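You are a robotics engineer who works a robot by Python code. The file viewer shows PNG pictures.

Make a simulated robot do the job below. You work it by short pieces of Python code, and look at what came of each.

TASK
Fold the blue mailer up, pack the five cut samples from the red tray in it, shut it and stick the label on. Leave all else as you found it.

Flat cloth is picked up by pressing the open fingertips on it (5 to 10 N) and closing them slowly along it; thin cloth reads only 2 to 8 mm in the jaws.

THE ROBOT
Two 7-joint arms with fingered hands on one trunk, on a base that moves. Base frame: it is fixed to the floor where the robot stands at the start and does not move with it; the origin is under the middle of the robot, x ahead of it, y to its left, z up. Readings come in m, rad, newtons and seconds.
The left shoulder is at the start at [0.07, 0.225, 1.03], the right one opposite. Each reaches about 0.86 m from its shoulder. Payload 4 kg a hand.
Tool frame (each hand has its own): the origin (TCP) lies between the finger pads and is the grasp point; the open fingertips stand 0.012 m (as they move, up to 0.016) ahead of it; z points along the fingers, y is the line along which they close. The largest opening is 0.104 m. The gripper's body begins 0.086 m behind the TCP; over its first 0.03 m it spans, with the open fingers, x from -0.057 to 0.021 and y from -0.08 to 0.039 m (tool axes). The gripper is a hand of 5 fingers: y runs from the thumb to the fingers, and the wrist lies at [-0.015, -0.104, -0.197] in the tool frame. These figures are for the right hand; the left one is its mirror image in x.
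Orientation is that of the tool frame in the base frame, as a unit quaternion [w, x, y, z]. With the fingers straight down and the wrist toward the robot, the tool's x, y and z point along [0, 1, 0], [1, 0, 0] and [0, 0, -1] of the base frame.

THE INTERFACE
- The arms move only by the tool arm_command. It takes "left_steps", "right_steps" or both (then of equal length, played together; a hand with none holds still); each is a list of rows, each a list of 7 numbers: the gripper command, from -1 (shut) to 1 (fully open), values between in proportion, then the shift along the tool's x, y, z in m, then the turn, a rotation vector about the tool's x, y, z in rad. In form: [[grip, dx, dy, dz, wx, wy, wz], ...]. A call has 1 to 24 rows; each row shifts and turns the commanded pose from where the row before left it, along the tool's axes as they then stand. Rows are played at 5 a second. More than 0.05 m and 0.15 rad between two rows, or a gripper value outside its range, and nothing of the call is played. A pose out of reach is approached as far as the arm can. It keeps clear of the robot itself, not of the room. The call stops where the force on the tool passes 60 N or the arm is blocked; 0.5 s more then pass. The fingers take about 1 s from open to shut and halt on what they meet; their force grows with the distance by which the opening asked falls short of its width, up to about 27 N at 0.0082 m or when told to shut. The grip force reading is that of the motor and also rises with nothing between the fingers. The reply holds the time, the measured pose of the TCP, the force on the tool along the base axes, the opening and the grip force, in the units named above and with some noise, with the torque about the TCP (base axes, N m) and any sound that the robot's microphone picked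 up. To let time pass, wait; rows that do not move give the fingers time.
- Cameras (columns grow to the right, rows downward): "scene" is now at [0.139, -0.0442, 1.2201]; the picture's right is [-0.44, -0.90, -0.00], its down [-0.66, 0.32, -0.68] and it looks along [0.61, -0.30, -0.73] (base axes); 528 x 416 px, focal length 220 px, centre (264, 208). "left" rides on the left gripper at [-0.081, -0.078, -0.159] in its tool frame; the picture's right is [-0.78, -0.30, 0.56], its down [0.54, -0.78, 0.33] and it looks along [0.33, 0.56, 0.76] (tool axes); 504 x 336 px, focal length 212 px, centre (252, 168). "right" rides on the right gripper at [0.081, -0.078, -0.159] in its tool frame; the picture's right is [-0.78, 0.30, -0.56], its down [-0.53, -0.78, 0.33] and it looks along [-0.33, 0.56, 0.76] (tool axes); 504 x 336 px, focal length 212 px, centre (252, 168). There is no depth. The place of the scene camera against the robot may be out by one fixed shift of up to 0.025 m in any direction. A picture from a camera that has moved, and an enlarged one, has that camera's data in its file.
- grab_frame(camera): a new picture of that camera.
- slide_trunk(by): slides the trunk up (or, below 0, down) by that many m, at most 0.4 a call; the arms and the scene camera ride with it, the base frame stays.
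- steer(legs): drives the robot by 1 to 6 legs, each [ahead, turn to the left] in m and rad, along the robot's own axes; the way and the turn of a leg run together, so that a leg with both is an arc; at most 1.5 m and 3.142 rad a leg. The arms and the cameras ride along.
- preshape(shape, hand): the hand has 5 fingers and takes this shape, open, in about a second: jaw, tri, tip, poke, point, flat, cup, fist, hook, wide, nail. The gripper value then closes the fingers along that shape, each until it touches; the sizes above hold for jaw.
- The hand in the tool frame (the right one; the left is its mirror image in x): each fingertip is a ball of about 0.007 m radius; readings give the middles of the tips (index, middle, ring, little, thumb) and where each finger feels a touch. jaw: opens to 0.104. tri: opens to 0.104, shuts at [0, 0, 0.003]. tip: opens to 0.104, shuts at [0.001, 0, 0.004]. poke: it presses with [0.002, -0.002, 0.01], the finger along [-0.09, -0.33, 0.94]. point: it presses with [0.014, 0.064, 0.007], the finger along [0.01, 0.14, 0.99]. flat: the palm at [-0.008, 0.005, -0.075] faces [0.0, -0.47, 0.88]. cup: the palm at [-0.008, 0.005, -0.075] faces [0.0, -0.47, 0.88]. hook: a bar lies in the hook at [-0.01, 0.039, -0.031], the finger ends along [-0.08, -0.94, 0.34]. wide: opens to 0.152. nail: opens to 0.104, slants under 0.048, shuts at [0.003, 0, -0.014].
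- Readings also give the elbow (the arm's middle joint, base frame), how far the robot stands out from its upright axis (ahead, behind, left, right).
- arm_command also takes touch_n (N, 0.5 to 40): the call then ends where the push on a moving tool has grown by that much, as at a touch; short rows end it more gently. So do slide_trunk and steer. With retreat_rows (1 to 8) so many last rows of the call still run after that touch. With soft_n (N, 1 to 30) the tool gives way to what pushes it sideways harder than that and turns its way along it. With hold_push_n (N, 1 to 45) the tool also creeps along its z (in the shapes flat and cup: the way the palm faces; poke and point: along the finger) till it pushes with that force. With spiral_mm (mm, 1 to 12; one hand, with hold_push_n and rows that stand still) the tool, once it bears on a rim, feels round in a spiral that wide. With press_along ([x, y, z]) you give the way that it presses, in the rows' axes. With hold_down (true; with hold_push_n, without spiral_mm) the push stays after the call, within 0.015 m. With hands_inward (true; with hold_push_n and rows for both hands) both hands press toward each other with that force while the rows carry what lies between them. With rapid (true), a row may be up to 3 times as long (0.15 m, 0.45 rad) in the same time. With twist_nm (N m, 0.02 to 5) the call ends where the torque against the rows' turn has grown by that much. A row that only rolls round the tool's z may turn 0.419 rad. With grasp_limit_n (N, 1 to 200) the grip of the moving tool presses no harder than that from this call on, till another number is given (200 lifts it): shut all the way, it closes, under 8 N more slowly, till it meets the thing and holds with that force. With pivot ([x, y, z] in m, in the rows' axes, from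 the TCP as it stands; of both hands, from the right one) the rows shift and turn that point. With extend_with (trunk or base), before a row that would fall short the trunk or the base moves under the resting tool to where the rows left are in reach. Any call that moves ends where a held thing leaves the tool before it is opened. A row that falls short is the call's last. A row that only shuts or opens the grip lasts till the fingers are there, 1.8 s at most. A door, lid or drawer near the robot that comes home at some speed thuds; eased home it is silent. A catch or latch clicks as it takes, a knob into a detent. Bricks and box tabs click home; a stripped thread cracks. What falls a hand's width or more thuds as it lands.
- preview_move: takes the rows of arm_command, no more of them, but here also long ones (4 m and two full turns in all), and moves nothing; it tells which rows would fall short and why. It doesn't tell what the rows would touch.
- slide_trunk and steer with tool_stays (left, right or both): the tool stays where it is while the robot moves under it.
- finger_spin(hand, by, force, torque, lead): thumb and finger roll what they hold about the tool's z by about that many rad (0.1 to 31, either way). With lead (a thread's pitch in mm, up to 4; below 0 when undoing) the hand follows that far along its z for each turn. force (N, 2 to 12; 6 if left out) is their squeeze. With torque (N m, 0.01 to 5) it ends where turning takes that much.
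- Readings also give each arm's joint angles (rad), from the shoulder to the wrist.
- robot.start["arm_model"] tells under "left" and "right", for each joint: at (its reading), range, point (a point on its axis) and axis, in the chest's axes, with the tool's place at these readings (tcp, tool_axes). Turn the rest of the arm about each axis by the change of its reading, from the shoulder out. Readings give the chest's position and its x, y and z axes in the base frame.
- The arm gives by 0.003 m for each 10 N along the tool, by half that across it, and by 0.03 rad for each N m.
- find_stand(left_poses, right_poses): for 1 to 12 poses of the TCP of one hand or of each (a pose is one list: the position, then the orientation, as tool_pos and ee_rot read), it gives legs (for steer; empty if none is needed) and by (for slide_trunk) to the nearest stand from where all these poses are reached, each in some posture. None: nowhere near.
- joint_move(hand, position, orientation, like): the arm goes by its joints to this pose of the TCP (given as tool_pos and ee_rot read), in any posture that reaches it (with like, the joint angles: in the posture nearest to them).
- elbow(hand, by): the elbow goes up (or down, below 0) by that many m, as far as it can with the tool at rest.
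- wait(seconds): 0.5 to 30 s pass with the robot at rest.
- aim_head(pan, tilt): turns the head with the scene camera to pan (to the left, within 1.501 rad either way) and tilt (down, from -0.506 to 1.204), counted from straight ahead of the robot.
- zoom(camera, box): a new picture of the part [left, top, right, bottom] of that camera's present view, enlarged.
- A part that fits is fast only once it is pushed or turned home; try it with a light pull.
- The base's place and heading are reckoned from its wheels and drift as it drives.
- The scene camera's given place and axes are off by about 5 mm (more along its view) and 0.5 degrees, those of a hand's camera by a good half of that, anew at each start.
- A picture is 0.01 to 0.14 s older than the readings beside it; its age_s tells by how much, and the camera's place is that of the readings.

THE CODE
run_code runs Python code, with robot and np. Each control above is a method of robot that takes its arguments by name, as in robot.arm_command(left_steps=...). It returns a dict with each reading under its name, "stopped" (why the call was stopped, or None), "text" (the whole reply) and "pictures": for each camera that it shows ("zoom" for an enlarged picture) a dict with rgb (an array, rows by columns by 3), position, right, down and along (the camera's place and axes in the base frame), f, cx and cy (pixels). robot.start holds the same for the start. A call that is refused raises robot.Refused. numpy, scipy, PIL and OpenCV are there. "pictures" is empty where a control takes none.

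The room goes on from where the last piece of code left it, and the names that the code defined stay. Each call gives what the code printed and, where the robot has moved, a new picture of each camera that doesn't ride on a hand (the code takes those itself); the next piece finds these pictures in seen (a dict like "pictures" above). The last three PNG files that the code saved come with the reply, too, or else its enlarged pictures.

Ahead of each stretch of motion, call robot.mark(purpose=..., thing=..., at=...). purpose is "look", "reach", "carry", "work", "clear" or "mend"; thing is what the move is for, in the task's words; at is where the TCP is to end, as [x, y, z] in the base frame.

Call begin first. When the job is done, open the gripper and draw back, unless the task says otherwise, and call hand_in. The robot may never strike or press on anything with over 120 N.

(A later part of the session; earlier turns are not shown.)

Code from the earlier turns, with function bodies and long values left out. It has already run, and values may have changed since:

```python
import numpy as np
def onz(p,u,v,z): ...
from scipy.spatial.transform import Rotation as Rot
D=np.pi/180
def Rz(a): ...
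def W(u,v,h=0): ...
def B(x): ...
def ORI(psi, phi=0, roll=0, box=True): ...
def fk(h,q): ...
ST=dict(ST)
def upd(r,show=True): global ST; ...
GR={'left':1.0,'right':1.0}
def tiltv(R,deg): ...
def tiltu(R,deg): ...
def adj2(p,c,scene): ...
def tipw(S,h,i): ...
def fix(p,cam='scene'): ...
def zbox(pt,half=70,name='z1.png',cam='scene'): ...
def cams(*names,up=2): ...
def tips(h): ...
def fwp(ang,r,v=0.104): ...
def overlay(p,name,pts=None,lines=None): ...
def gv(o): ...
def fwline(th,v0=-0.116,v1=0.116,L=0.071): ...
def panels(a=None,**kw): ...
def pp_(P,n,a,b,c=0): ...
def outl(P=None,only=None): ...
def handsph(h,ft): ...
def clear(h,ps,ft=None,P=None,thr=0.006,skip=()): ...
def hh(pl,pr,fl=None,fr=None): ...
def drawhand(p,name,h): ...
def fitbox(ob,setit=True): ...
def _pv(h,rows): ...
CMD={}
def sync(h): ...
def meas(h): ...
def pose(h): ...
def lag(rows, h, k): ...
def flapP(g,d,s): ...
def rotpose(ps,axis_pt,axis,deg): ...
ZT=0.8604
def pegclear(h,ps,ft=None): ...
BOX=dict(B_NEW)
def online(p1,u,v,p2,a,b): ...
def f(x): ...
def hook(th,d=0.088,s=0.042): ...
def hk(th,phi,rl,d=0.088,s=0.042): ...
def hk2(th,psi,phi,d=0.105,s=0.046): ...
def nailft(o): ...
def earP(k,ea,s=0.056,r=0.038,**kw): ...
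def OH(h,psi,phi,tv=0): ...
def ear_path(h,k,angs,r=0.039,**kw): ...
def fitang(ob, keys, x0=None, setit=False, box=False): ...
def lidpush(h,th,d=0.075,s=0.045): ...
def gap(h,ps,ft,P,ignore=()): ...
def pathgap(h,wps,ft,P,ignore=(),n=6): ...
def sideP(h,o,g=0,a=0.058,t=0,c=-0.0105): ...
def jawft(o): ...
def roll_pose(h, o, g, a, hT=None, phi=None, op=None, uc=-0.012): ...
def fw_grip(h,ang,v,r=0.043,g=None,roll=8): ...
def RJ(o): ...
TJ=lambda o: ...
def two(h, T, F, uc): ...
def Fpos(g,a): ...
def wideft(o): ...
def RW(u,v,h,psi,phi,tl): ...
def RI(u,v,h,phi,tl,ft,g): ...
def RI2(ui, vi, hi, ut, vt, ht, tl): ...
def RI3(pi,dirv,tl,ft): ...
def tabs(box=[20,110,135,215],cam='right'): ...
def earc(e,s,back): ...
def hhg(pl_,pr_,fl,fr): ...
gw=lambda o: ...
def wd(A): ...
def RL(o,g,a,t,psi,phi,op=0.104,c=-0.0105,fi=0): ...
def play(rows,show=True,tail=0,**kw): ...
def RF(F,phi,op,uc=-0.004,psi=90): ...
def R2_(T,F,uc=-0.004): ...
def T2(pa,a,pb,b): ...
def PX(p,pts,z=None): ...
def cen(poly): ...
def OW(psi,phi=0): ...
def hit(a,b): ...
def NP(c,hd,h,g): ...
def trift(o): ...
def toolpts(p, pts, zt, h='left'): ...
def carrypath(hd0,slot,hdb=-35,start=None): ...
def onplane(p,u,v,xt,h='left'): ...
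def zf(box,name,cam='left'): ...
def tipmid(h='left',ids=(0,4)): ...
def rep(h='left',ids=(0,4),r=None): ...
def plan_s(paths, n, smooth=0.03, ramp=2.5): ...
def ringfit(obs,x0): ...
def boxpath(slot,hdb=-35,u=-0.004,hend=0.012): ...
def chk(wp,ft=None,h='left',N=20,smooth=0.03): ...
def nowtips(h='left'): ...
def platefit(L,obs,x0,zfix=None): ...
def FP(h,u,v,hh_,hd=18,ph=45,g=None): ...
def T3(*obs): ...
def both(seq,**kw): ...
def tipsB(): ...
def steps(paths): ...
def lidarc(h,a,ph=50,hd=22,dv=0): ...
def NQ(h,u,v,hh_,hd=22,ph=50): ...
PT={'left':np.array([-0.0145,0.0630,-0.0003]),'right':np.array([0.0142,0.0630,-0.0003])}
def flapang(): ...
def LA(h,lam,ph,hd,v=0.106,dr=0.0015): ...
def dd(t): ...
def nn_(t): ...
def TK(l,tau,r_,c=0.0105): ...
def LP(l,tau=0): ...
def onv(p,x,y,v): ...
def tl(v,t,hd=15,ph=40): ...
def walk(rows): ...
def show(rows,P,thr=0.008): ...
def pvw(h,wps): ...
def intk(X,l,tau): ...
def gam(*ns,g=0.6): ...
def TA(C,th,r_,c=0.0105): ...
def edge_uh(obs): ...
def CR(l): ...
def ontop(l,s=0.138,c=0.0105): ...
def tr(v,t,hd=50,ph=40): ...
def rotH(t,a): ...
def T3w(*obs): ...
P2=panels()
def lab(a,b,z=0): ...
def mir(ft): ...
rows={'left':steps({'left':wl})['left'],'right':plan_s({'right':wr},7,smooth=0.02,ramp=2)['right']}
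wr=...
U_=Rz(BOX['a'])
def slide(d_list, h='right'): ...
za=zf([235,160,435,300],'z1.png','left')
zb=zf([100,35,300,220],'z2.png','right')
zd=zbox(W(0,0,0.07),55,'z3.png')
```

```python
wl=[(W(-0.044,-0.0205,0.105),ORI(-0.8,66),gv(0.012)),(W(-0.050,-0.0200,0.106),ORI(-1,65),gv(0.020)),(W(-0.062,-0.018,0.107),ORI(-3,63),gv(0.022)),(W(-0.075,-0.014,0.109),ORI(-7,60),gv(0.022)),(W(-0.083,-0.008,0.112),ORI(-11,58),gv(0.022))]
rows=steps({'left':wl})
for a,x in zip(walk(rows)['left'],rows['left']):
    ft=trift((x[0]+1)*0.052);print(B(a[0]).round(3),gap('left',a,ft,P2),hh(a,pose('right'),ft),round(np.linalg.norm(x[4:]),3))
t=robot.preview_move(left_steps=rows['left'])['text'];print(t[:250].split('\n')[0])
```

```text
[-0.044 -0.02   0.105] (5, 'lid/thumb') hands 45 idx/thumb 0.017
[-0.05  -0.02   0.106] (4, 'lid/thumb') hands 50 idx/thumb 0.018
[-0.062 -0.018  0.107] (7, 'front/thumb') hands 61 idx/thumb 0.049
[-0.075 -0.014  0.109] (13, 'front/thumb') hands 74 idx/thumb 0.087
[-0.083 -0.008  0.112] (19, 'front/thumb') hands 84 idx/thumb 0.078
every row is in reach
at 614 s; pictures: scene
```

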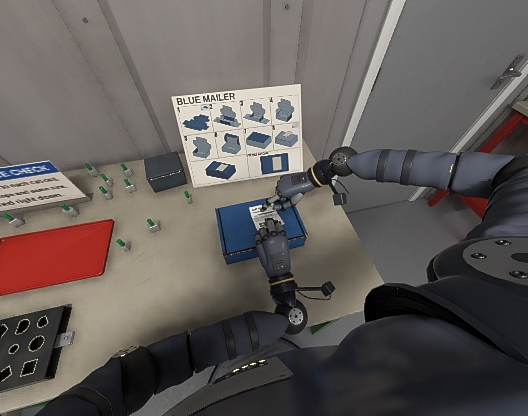

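```python
rows=steps({'left':[(pose('left')[0],pose('left')[1],gv(0.014))]+[(wl[0][0],wl[0][1],gv(0.018))]+wl[1:]})
robot.mark(purpose='clear',thing='label',at=wl[-1][0].tolist())
r=play(rows);rep('left',(0,1,4));tipsB()
za=zf([235,160,435,300],'z1.png','left');zb=zf([100,35,300,220],'z2.png','right');zd=zbox(W(0,0,0.07),55,'z3.png');gam('z1.png','z2.png',g=0.6)
```

```text
t 616.6 stopped: None
  left box [-0.0847 -0.0079  0.112 ] F [-1.0, 0.8, -0.8] T [0.02, 0.01, 0.0] op 0.0235 ff 0.0 q [ 0.31  0.07 -1.61  1.73 -1.33 -1.29  1.52]
  right box [ 0.0238 -0.0834  0.0653] F [-3.3, 0.3, 4.8] T [0.23, -0.07, 0.21] op 0.0001 ff 0.0 q [ 0.79  1.23 -1.25  1.78 -1.13  0.64  2.03]
   > left_touch: [-, -, -, -, [0.0011, -0.0127, 0.0012]]
   > right_still pressing with: 4
   > right_touch: [[0.015, 0.0623, 0.0049], -, -, -, -]
   > left joints allow a turn about the tool's z of: [2.618, -0.524]
tipsW [[0.5428, -0.1818, 0.1283], [0.549, -0.1658, 0.1286], [0.5263, -0.166, 0.0971]] tool [[-0.0088, 0.0179, 0.0035], [0.0084, 0.0184, 0.0038], [0.0005, -0.0196, 0.0024]] op 0.0235 ff 0.0 touch [None, None, None, None, [0.0011, -0.0127, 0.0012]]
left idx [-0.0741 -0.0189  0.1253] tool [-0.0088, 0.0179, 0.0035] touch [None, None, None, None, [0.0011, -0.0127, 0.0012]] Fmean [-1.1  0.6 -0.8]
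right idx [ 0.025  -0.0203  0.0767] tool [0.0148, 0.0624, 0.0001] touch [[0.015, 0.0623, 0.0049], None, None, None, None] Fmean [-3.3 -0.2  4.8]
at 617 s; pictures: scene, z3.png, z1.png, z2.png
```

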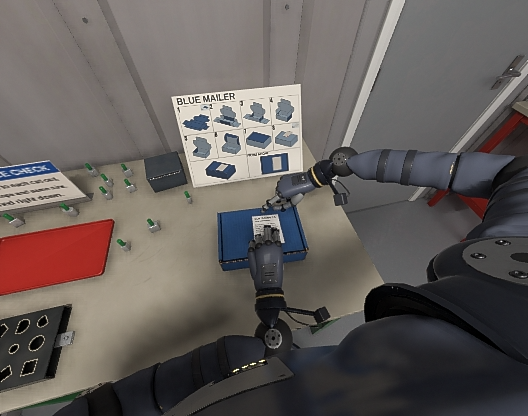

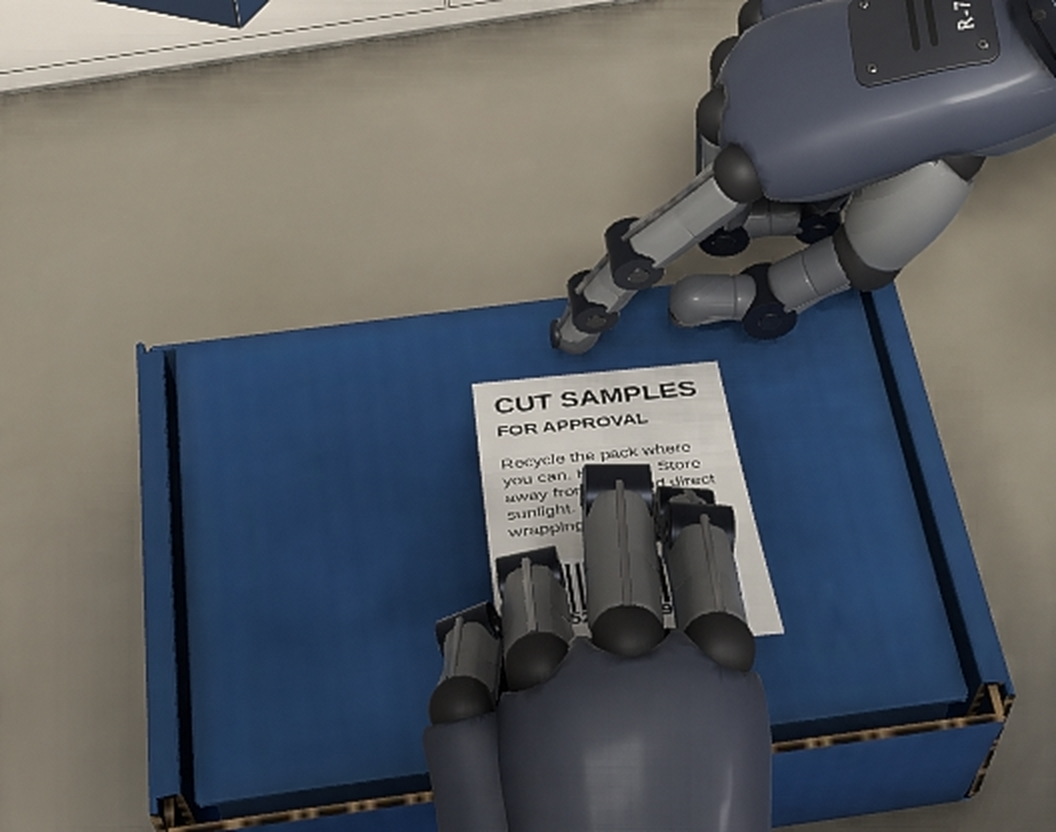

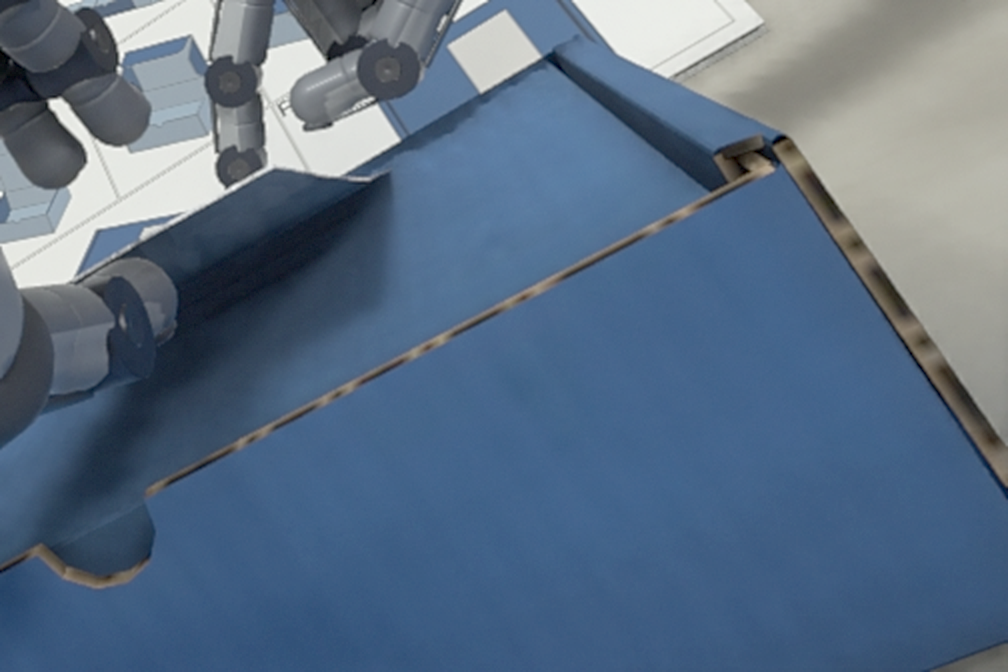

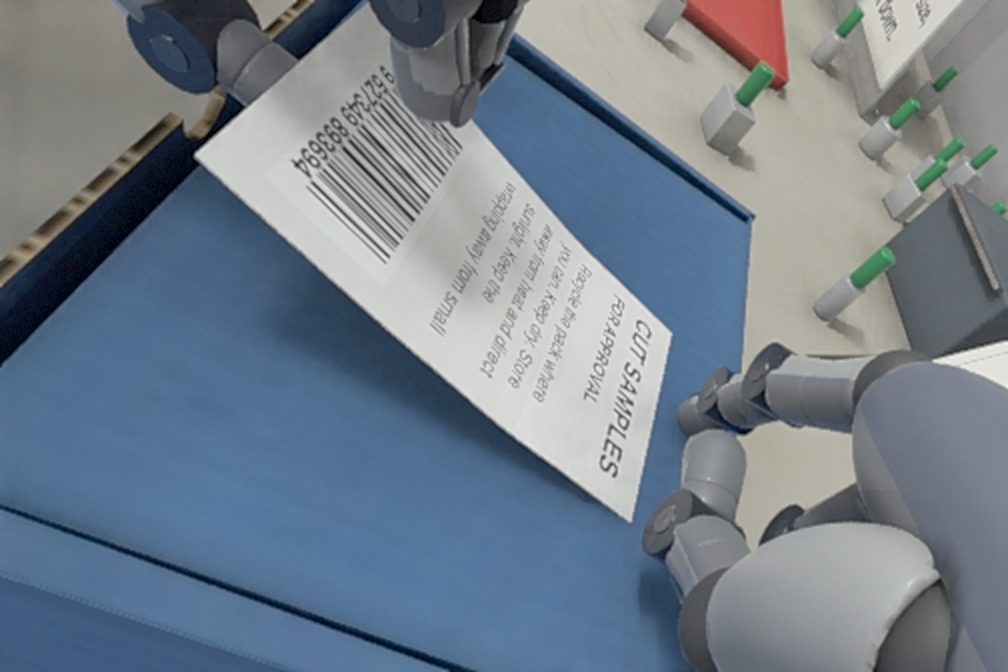

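```python
oldBOX=dict(BOX)
fitbox([(zd,137,345,(0.0742,0.1163,0.0755)),(zd,1014,693,(-0.0816,-0.1196,0.075)),(zd,149,815,(-0.0798,0.1181,0.075)),(zb,754,215,(0.0766,0.1162,0.073)),(za,786,138,(-0.0802,-0.1197,0.0723)),(za,147,492,(-0.0848,-0.0136,0.0719)),(za,588,37,(0.0749,-0.1217,0.0712))])
print('lab FR',T3((za,275,168),(zb,195,155),(zd,784,633)))
print('lab BR',T3((za,388,174),(zb,632,521),(zd,716,362)))
print('lab BL',T3((zb,672,332),(zd,473,384)))
print('kink',T3((za,335,179),(zb,370,312)))
print('thumb',B(tipw(ST,'left',4)).round(4),'idx',B(tipw(ST,'left',0)).round(4),'right idx',B(tipw(ST,'right',0)).round(4))
zg=zf([130,0,250,100],'z1.png','right');zh=zf([200,170,300,250],'z2.png','left');gam('z1.png','z2.png',g=0.6)
```

```text
shift mm [-29.8  10.3] turn -6.81 res [ 0.4  0.1 -0.7  1.  -0.2 -0.3  0.7 -0.6  0.8 -0.1  1.  -0.  -1.4 -0.7]
[ 0.58913714 -0.16395324  0.86335028] -15.43266812394388
lab FR (array([-0.0662, -0.0557,  0.1028]), array([0.0004, 0.0003, 0.0005]))
lab BR (array([ 0.0438, -0.0591,  0.0715]), array([0.0012, 0.0004, 0.0011]))
lab BL (array([0.0461, 0.0154, 0.073 ]), array([0.0002, 0.0002]))
kink (array([-0.031 , -0.0569,  0.0904]), array([0.0003, 0.0003]))
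thumb [-0.06   -0.0187  0.0942] idx [-0.0399 -0.0295  0.1253] right idx [ 0.0587 -0.0192  0.0767]
at 617 s; pictures: z1.png, z2.png
```

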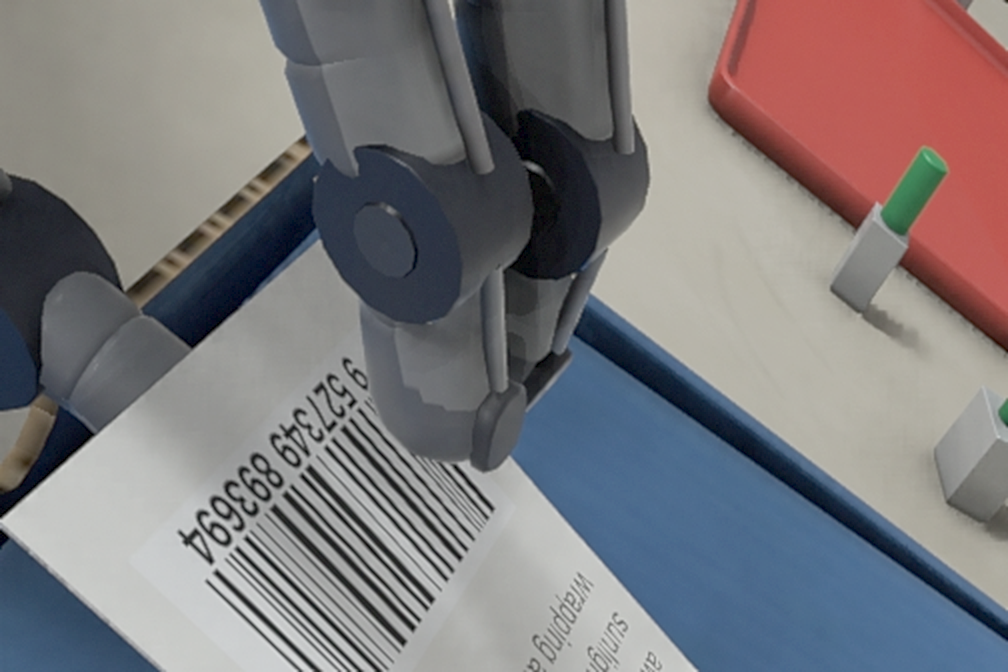

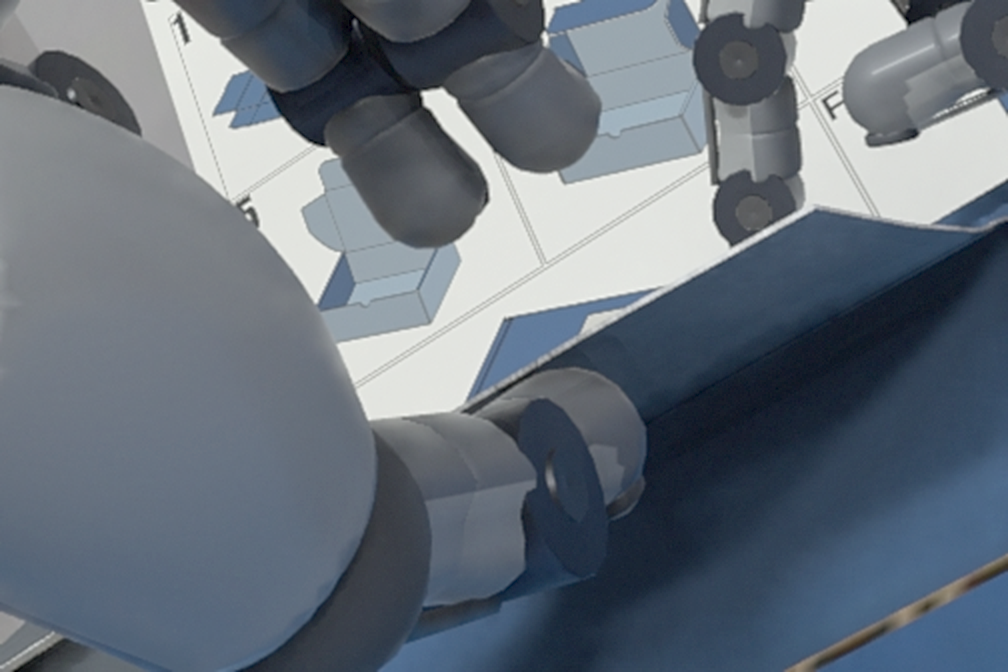

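```python
CMD.clear();U_=Rz(BOX['a']);P2=panels()
p,R=pose('left');th=np.array(ST['left_fingertips'][4]);c0=p+R@th
def lth(du,dv,dh,dyaw=0,dph=0,g=None,c=None,R_=None):
    R1=Rz(dyaw*D)@(R if R_ is None else R_)@Rot.from_rotvec([-dph*D,0,0]).as_matrix();return ((c0 if c is None else c)+U_@np.array([du,dv,dh])-R1@th,R1,g)
wl=[lth(0,0,0),lth(0.002,-0.0005,0,0.2),lth(0.006,-0.0013,-0.0005,0.7),lth(0.0085,-0.002,-0.001,1.0)]
wr=[FP('right',0.060,0.0195,0.086,80,10),FP('right',0.056,0.020,0.094,79,10),FP('right',0.049,0.021,0.096,78,10),FP('right',0.046,0.0215,0.094,78,10)]
print(B(pose('right')[0]+pose('right')[1]@PT['right']).round(4),np.arctan2(*(U_.T@pose('right')[1][:,1])[[1,0]])/D,GR)
rows=steps({'left':wl,'right':wr})
t=robot.preview_move(left_steps=rows['left'],right_steps=rows['right'])['text'];print(t[:250].split('\n')[0],np.round(rows['left'],4))
if t.startswith('every'):
    robot.mark(purpose='mend',thing='label',at=wl[-1][0].tolist())
    r=play(rows,tail=2);tipsB()
    za=zf([200,150,400,290],'z1.png','left');zb=zf([100,0,300,220],'z2.png','right');zd=zbox(W(0,0,0.07),55,'z3.png');gam('z1.png','z2.png',g=0.6)
```

```text
[ 0.062  -0.018   0.0749] 81.780747975826 {'left': -0.5769230769230769, 'right': 1.0}
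every row is in reach [[-5.769e-01  0.000e+00  0.000e+00  0.000e+00  0.000e+00  0.000e+00
   0.000e+00]
 [-5.769e-01 -3.000e-04  1.100e-03  1.700e-03 -0.000e+00  3.000e-03
  -1.800e-03]
 [-5.769e-01 -4.000e-04  1.700e-03  3.700e-03 -0.000e+00  7.400e-03
  -4.600e-03]
 [-5.769e-01 -5.000e-04  9.000e-04  2.400e-03 -0.000e+00  4.400e-03
  -2.800e-03]]
t 618.3 stopped: None
  left box [-0.0417 -0.0221  0.1102] F [-0.4, -0.4, -1.0] T [0.02, 0.02, 0.01] op 0.0228 ff 0.0 q [ 0.32  0.05 -1.6   1.7  -1.33 -1.29  1.52]
  right box [ 0.0467 -0.0848  0.0822] F [0.8, -0.1, 0.4] T [0.02, 0.03, -0.01] op 0.0001 ff 0.0 q [ 0.8   1.32 -1.28  1.92 -1.23  0.55  2.21]
   > left_mean force: [0.33, -0.4, -0.36]
   > left_touch: [-, -, -, -, [0.0001, -0.0129, 0.0006]]
   > right_mean force: [-0.45, 0.14, 0.37]
   > left joints allow a turn about the tool's z of: [2.618, -0.524]
   > right joints allow a turn about the tool's z of: [0.175, -5.76]
left idx [-0.0297 -0.0317  0.1235] tool [-0.0088, 0.0179, 0.0035] touch [None, None, None, None, [0.0001, -0.0129, 0.0006]] Fmean [ 0.4 -0.3 -0.4]
right idx [ 0.0465 -0.0224  0.0933] tool [0.0134, 0.0619, -0.0003] touch None Fmean [-0.5  0.   0.4]
at 618 s; pictures: scene, z3.png, z1.png, z2.png
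```

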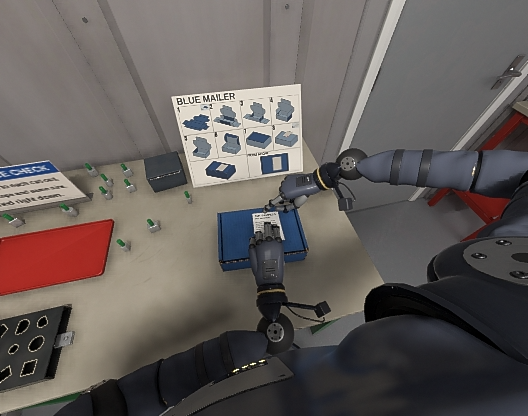

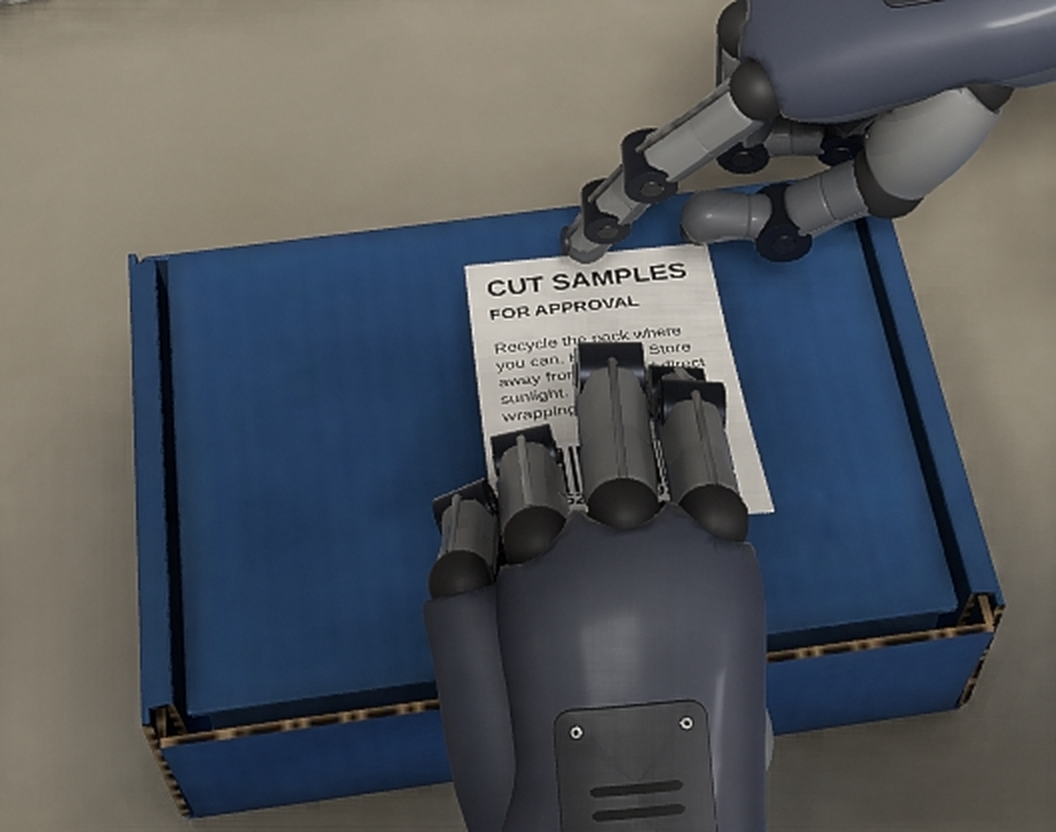

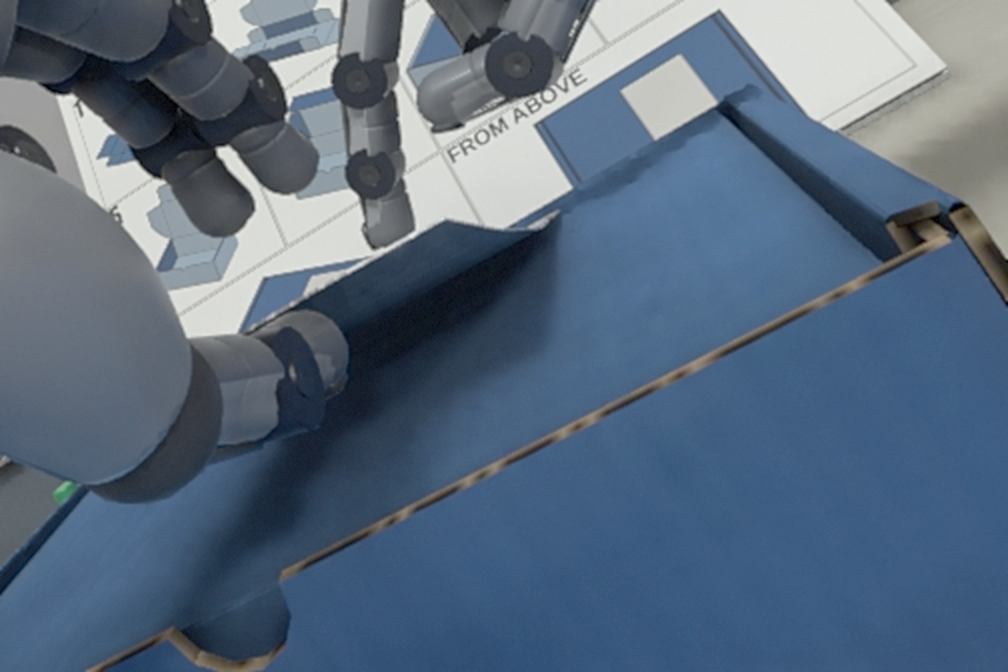

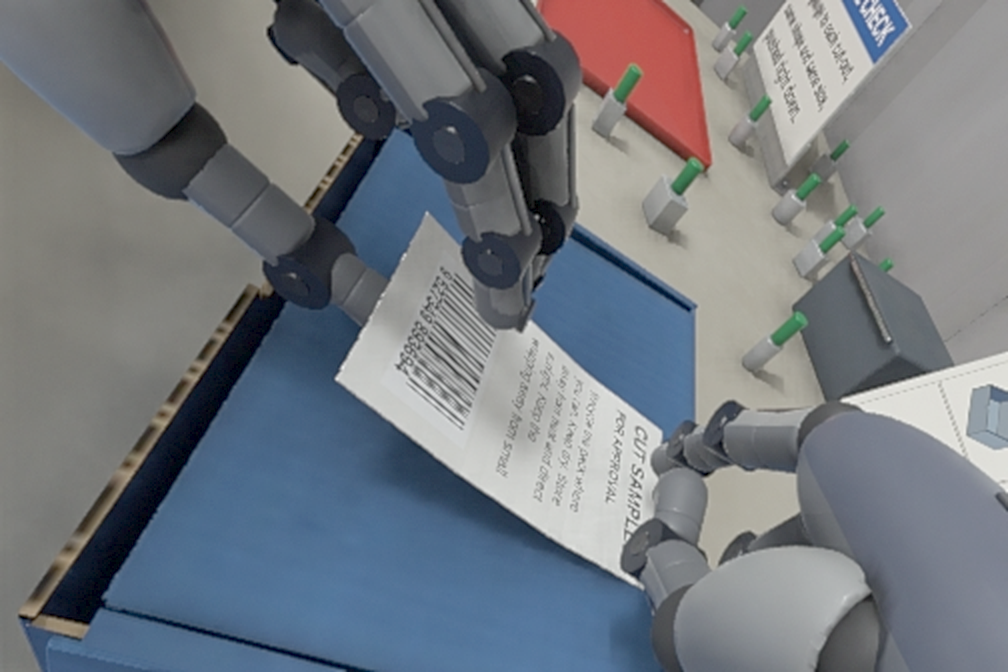

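```python
fitbox([(zd,130,256,(0.0742,0.1163,0.0755)),(zd,1004,602,(-0.0816,-0.1196,0.075)),(zd,142,725,(-0.0798,0.1181,0.075)),(zb,697,307,(0.0766,0.1162,0.073)),(za,962,205,(-0.0802,-0.1197,0.0723)),(za,282,577,(-0.0848,-0.0136,0.0719)),(za,757,86,(0.0749,-0.1217,0.0712))])
print('lab FR',T3((za,446,220),(zb,336,378),(zd,774,513)))
print('lab BR',T3((za,559,212),(zd,708,243)),B(onz(zd,708/2,243/2,BOX['o'][2]+0.072)).round(4))
print('lab BL',B(onz(zd,465/2,266/2,BOX['o'][2]+0.073)).round(4))
print('lab FL',onv(zb,428,211,0.0175))
print('thumb',B(tipw(ST,'left',4)).round(4),'right idx',B(tipw(ST,'right',0)).round(4))
m=meas('left');print('FR in tool',(m[1].T@(W(*T3((za,446,220),(zb,336,378),(zd,774,513))[0])-m[0])).round(4))
```

```text
shift mm [ 0.3 -0.1] turn 0.07 res [-0.2 -0.  -0.9  1.1 -0.6 -0.3  0.5 -1.   0.9 -0.4  0.9 -0.7 -0.4 -0.9]
[ 0.58938973 -0.16408615  0.86335028] -15.357889521729701
lab FR (array([-0.057, -0.058,  0.101]), array([0.0004, 0.0003, 0.0004]))
lab BR (array([ 0.0535, -0.0619,  0.0722]), array([0.0011, 0.0011])) [ 0.0541 -0.063   0.072 ]
lab BL [0.0563 0.0136 0.073 ]
lab FL [-0.0541  0.0175  0.1026]
thumb [-0.0503 -0.021   0.0924] right idx [ 0.0462 -0.0224  0.0933]
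FR in tool [-0.0368 -0.0146 -0.0061]
at 618 s; pictures: none, as the robot has not moved
```

```python
wr=[FP('right',0.0455,0.0235,0.087,78,10),FP('right',0.045,0.0243,0.082,78,10),FP('right',0.045,0.0245,0.0785,78,10)]
robot.mark(purpose='work',thing='label',at=wr[-1][0].tolist())
r=play(steps({'right':wr}),touch_n=2.5,show=False);CMD.pop('right',None)
r=upd(robot.arm_command(right_steps=slide([(0,0),(0,0),(0,0)]),hold_push_n=5,hold_down=True),show=False);CMD.pop('right',None);tipsB()
p,R=pose('left');c0=p+R@th
wl=[lth(-0.003,0,-0.001),lth(-0.007,0,-0.001),lth(-0.012,0,0),lth(-0.017,0,0.001),lth(-0.022,0,0.002)]
rows=steps({'left':wl})
t=robot.preview_move(left_steps=rows['left'])['text'];print(t[:250].split('\n')[0])
if t.startswith('every'):
    robot.mark(purpose='clear',thing='label',at=wl[-1][0].tolist())
    r=play(rows,touch_n=2);tipsB()
za=zf([200,150,400,290],'z1.png','left');zb=zf([100,0,300,220],'z2.png','right');zd=zbox(W(0,0,0.07),55,'z3.png');gam('z1.png','z2.png',g=0.6)
```

```text
left idx [-0.0301 -0.0319  0.1232] tool [-0.0088, 0.0179, 0.0035] touch [None, None, None, None, [-0.0003, -0.0121, 0.0026]] Fmean [ 0.6  0.1 -0.2]
right idx [ 0.0453 -0.0246  0.0768] tool [0.0135, 0.0629, -0.0003] touch [[0.0146, 0.0614, 0.0046], None, None, None, None] Fmean [-0.1 -0.6  2.3]
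every row is in reach
t 622.0 stopped: None
  left box [-0.0648 -0.0219  0.1123] F [-0.4, -0.4, 0.0] T [0.05, 0.03, 0.06] op 0.0217 ff 0.0 q [ 0.28  0.07 -1.62  1.74 -1.36 -1.32  1.5 ]
  right box [ 0.0469 -0.0867  0.0652] F [-0.9, -0.1, 2.9] T [0.25, -0.06, 0.07] op 0.096 ff 0.0 q [ 0.76  1.3  -1.28  1.88 -1.19  0.52  2.13]
   > right_still pressing with: 5
   > right_touch: [[0.0127, 0.0623, 0.0037], -, -, -, -]
   > left joints allow a turn about the tool's z of: [2.793, -0.524]
left idx [-0.0529 -0.0314  0.1256] tool [-0.0088, 0.0179, 0.0035] touch None Fmean [-0.3 -0.5  0. ]
right idx [ 0.047  -0.0237  0.0779] tool [0.0132, 0.0629, -0.0012] touch [[0.0127, 0.0623, 0.0037], None, None, None, None] Fmean [-0.8 -0.3  2.9]
at 622 s; pictures: scene, z3.png, z1.png, z2.png
```

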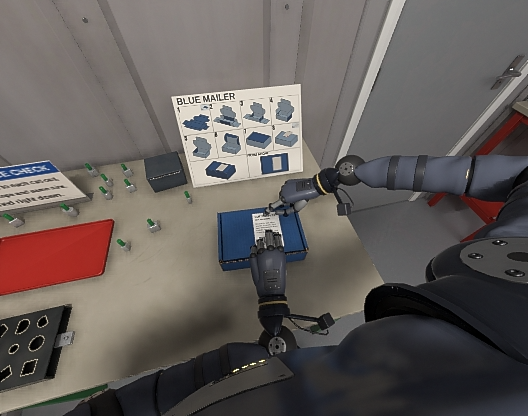

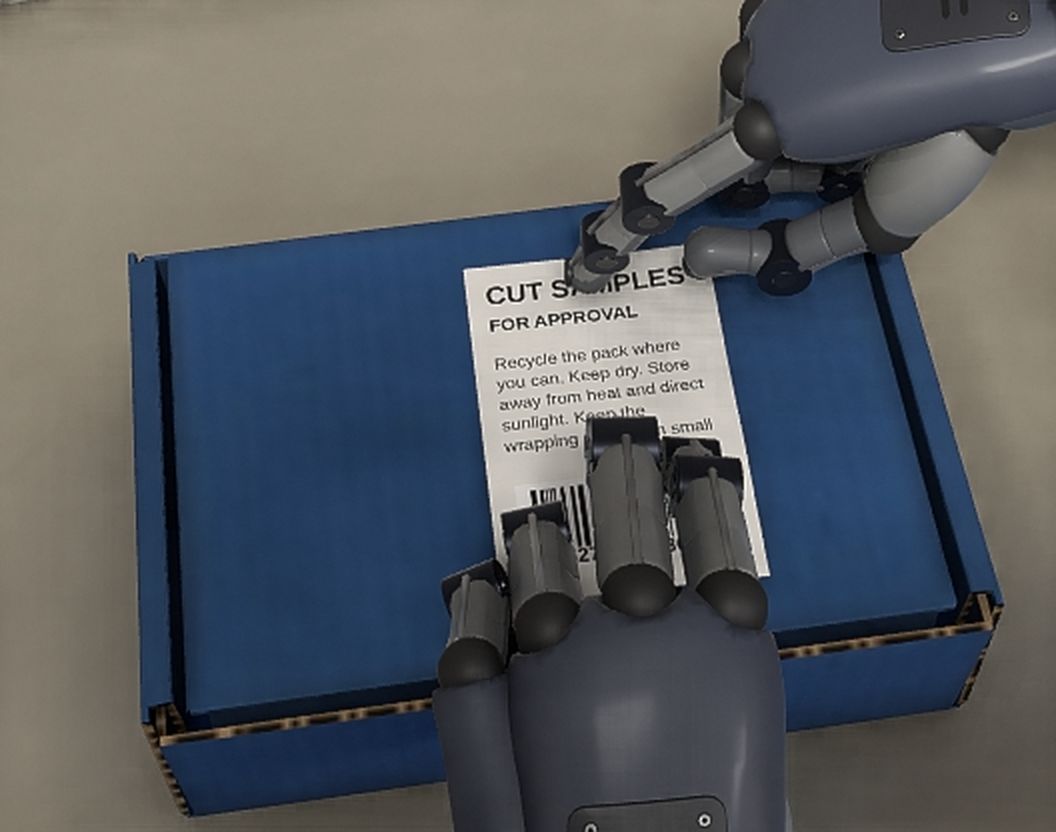

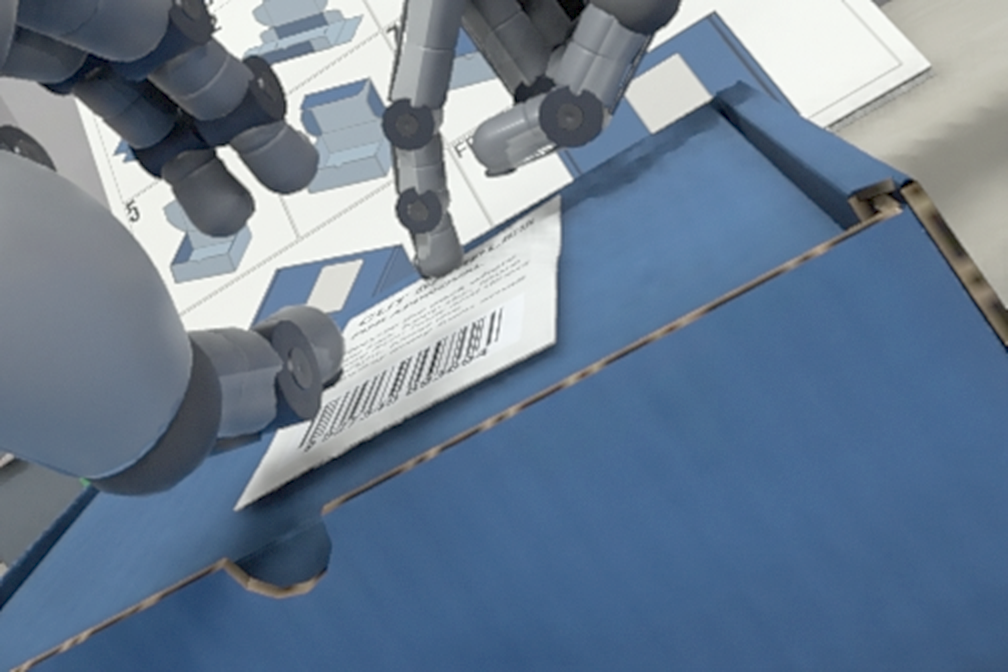

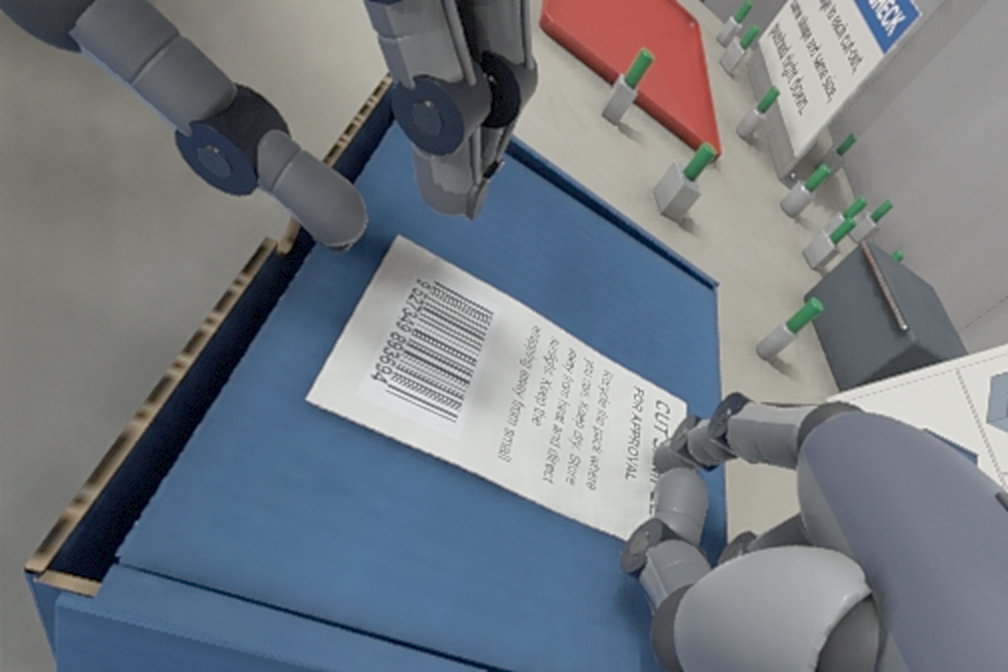

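```python
wl=[(W(-0.080,0.015,0.135),ORI(-9,55),gv(0.035)),(W(-0.090,0.12,0.175),ORI(-15,48),gv(0.085)),(W(-0.085,0.21,0.195),ORI(-22,44),1.0)]
rows=plan_s({'left':wl},10,smooth=0.03,ramp=2.5)
for a,x in zip(walk(rows)['left'],rows['left']):
    ft=trift((x[0]+1)*0.052);print((a[0]-[0,0,ZT]).round(3),gap('left',a,ft,P2),hh(a,pose('right'),ft))
t=robot.preview_move(left_steps=rows['left'])['text'];print(t[:250].split('\n')[0])
if t.startswith('every'):
    robot.mark(purpose='clear',thing='label',at=wl[-1][0].tolist())
    r=play(rows);tipsB()
    za=zbox(W(0,-0.02,0.07),70,'z1.png','left');zb=zf([100,60,300,220],'z2.png','right');zd=zbox(W(0,0,0.07),55,'z3.png');gam('z1.png','z2.png',g=0.7)
# reach check for the rubbing path
for hd in(78,68):
    print(hd,pvw('right',[FP('right',u,v,0.0775+u*0.03,hd,10) for u,v in((-0.05,0.021),(-0.05,-0.008),(0.046,-0.004),(0.046,0.053),(-0.05,0.049))]))
    for u,v in((-0.05,0.021),(-0.05,-0.008),(0.046,-0.004),(0.046,0.053),(-0.05,0.049)):print('   ',clear('right',FP('right',u,v,0.075+u*0.03,hd,10),P=P2,thr=0.008))
```

```text
[ 0.521 -0.163  0.118] (18, 'front/thumb') hands 84 idx/idx
[ 0.519 -0.146  0.128] (27, 'front/thumb') hands 94 idx/idx
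[ 0.519 -0.116  0.142] (39, 'front/thumb') hands 114 idx/idx
[ 0.524 -0.086  0.154] (49, 'front/thumb') hands 134 idx/idx
[ 0.529 -0.055  0.166] (58, 'sL/thumb') hands 158 idx/idx
[ 0.535 -0.025  0.177] (65, 'oL/thumb') hands 183 idx/idx
[0.545 0.006 0.185] (82, 'oL/thumb') hands 208 idx/idx
[0.555 0.036 0.192] (107, 'oL/thumb') hands 234 idx/idx
[0.561 0.055 0.197] (124, 'oL/thumb') hands 249 idx/idx
[0.563 0.061 0.198] (130, 'oL/thumb') hands 255 idx/idx
every row is in reach
t 624.7 stopped: None
  left box [-0.0848  0.2103  0.1958] F [-0.2, 0.1, 0.6] T [0.0, 0.01, -0.02] op 0.098 ff 0.1 q [ 0.61  1.07 -1.42  2.51 -0.66 -0.78  1.49]
  right box [ 0.0448 -0.0858  0.0655] F [-0.5, -1.9, 5.8] T [0.31, -0.08, 0.02] op 0.0 ff 0.1 q [ 0.76  1.3  -1.28  1.88 -1.18  0.52  2.13]
   > right_still pressing with: 5
   > right_touch: [[0.0141, 0.0623, 0.0054], -, -, -, -]
   > left joints allow a turn about the tool's z of: [3.491, 0.0]
left idx [-0.0478  0.1856  0.233 ] tool [-0.0091, 0.0572, 0.0034] touch None Fmean [-0.2  0.   0.6]
right idx [ 0.0435 -0.022   0.078 ] tool [0.0147, 0.0633, -0.0006] touch [[0.0141, 0.0623, 0.0054], None, None, None, None] Fmean [ 0.  -2.   5.8]
78 every row is in reach
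    lid/idx:-1 lid/idxT:-5 lid/thumb:6
    lid/idx:-1 lid/idxT:-5 lid/thumb:6
    lid/idx:-2 lid/idxT:-6 lid/thumb:6
    lid/idx:-2 lid/idxT:-6 lid/thumb:6 oR/thumb:7 sR/thumb:2 iR/thumb:5
    lid/idx:-1 lid/idxT:-5 lid/thumb:6 oR/thumb:7 sR/thumb:1 iR/thumb:2
68 every row is in reach
    front/thumb:8 lid/idx:-1 lid/idxT:-5 lid/thumb:7
    front/thumb:8 lid/idx:-1 lid/idxT:-5 lid/thumb:7
    lid/idx:-2 lid/idxT:-6 lid/thumb:6
    lid/idx:-2 lid/idxT:-6 lid/thumb:6 sR/thumb:3 iR/thumb:5
    front/thumb:8 lid/idx:-1 lid/idxT:-5 lid/thumb:7 sR/thumb:3 iR/thumb:3
at 630 s; pictures: scene, z3.png, z1.png, z2.png
```

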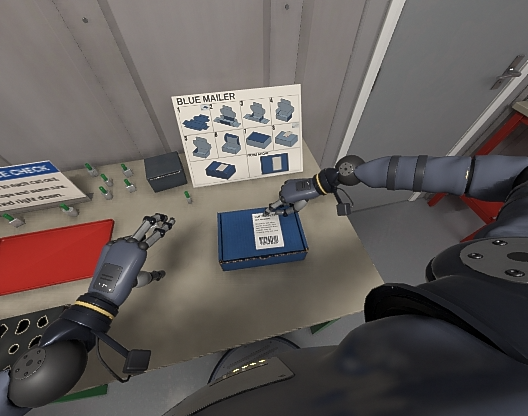

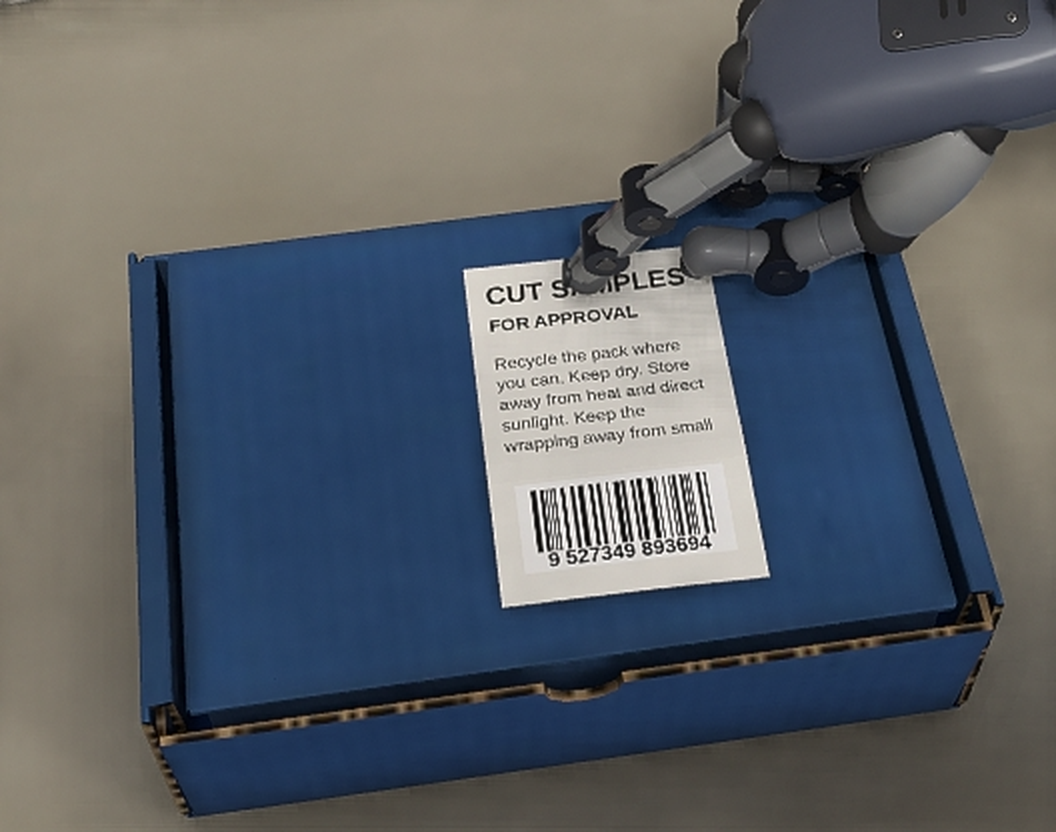

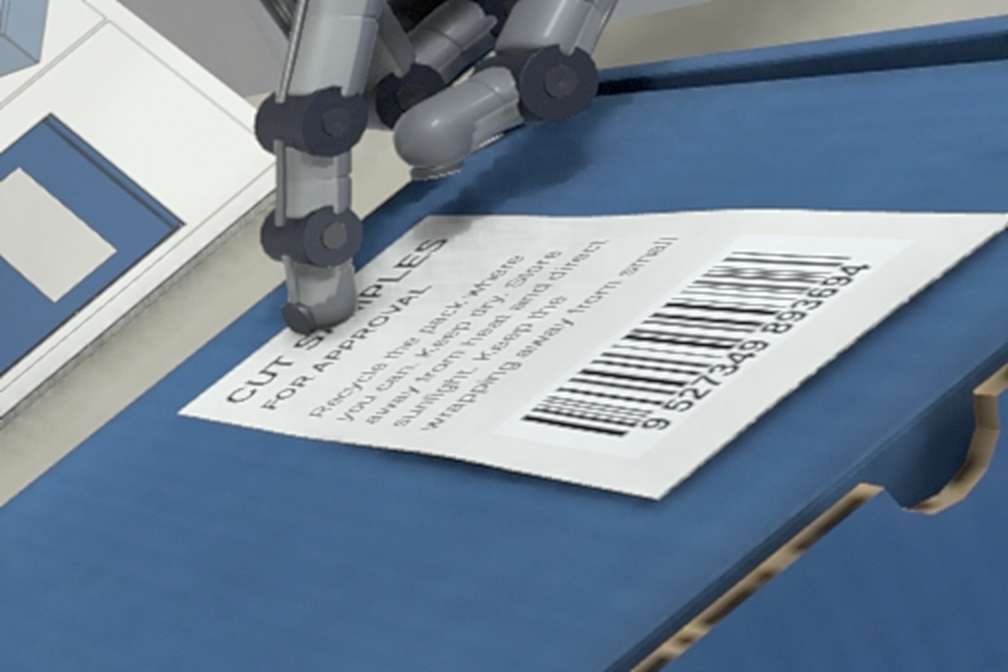

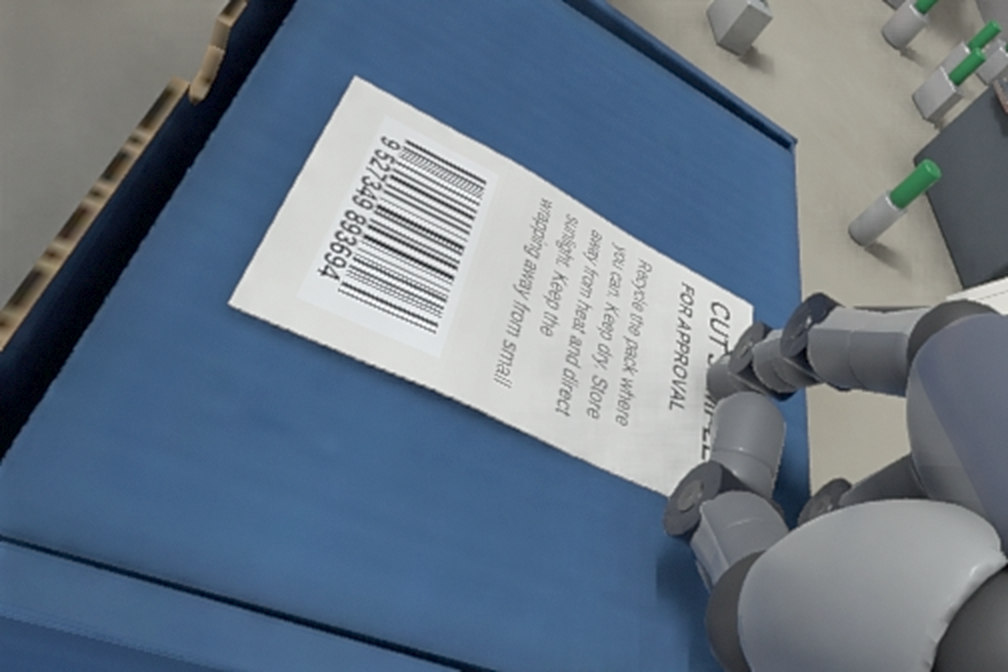

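```python
CMD.pop('right',None)
robot.mark(purpose='work',thing='label',at=FP('right',-0.052,0.021,0.075,78,10)[0].tolist())
r=upd(robot.arm_command(right_steps=slide([(-0.004,0),(-0.007,0.0003),(-0.007,0.0003),(-0.005,0.0002)]),hold_push_n=6,hold_down=True));CMD.pop('right',None);tipsB()
za=zbox(W(0,-0.02,0.07),75,'z1.png','left');zd=zbox(W(0,0,0.07),55,'z3.png');gam('z1.png',g=0.7)
```

```text
t 632.6 stopped: None
  left box [-0.0844  0.2101  0.1956] F [-0.3, -0.8, -0.4] T [-0.01, -0.01, 0.01] op 0.098 ff 0.0 q [ 0.61  1.07 -1.42  2.51 -0.66 -0.78  1.49]
  right box [ 0.0255 -0.0863  0.0633] F [2.3, 0.2, 4.7] T [0.34, -0.08, -0.19] op 0.0 ff 0.1 q [ 0.74  1.34 -1.3   1.95 -1.23  0.46  2.17]
   > right_still pressing with: 6
   > right_touch: [[0.0131, 0.0656, 0.0038], -, -, -, -]
   > right joints allow a turn about the tool's z of: [0.175, -4.538]
left idx [-0.0473  0.1854  0.2328] tool [-0.0091, 0.0572, 0.0034] touch None Fmean [-0.1 -0.9 -0.4]
right idx [ 0.0261 -0.0215  0.0764] tool [0.0134, 0.0647, -0.0008] touch [[0.0131, 0.0656, 0.0038], None, None, None, None] Fmean [2.2 0.8 4.7]
at 635 s; pictures: scene, z3.png, z1.png
```

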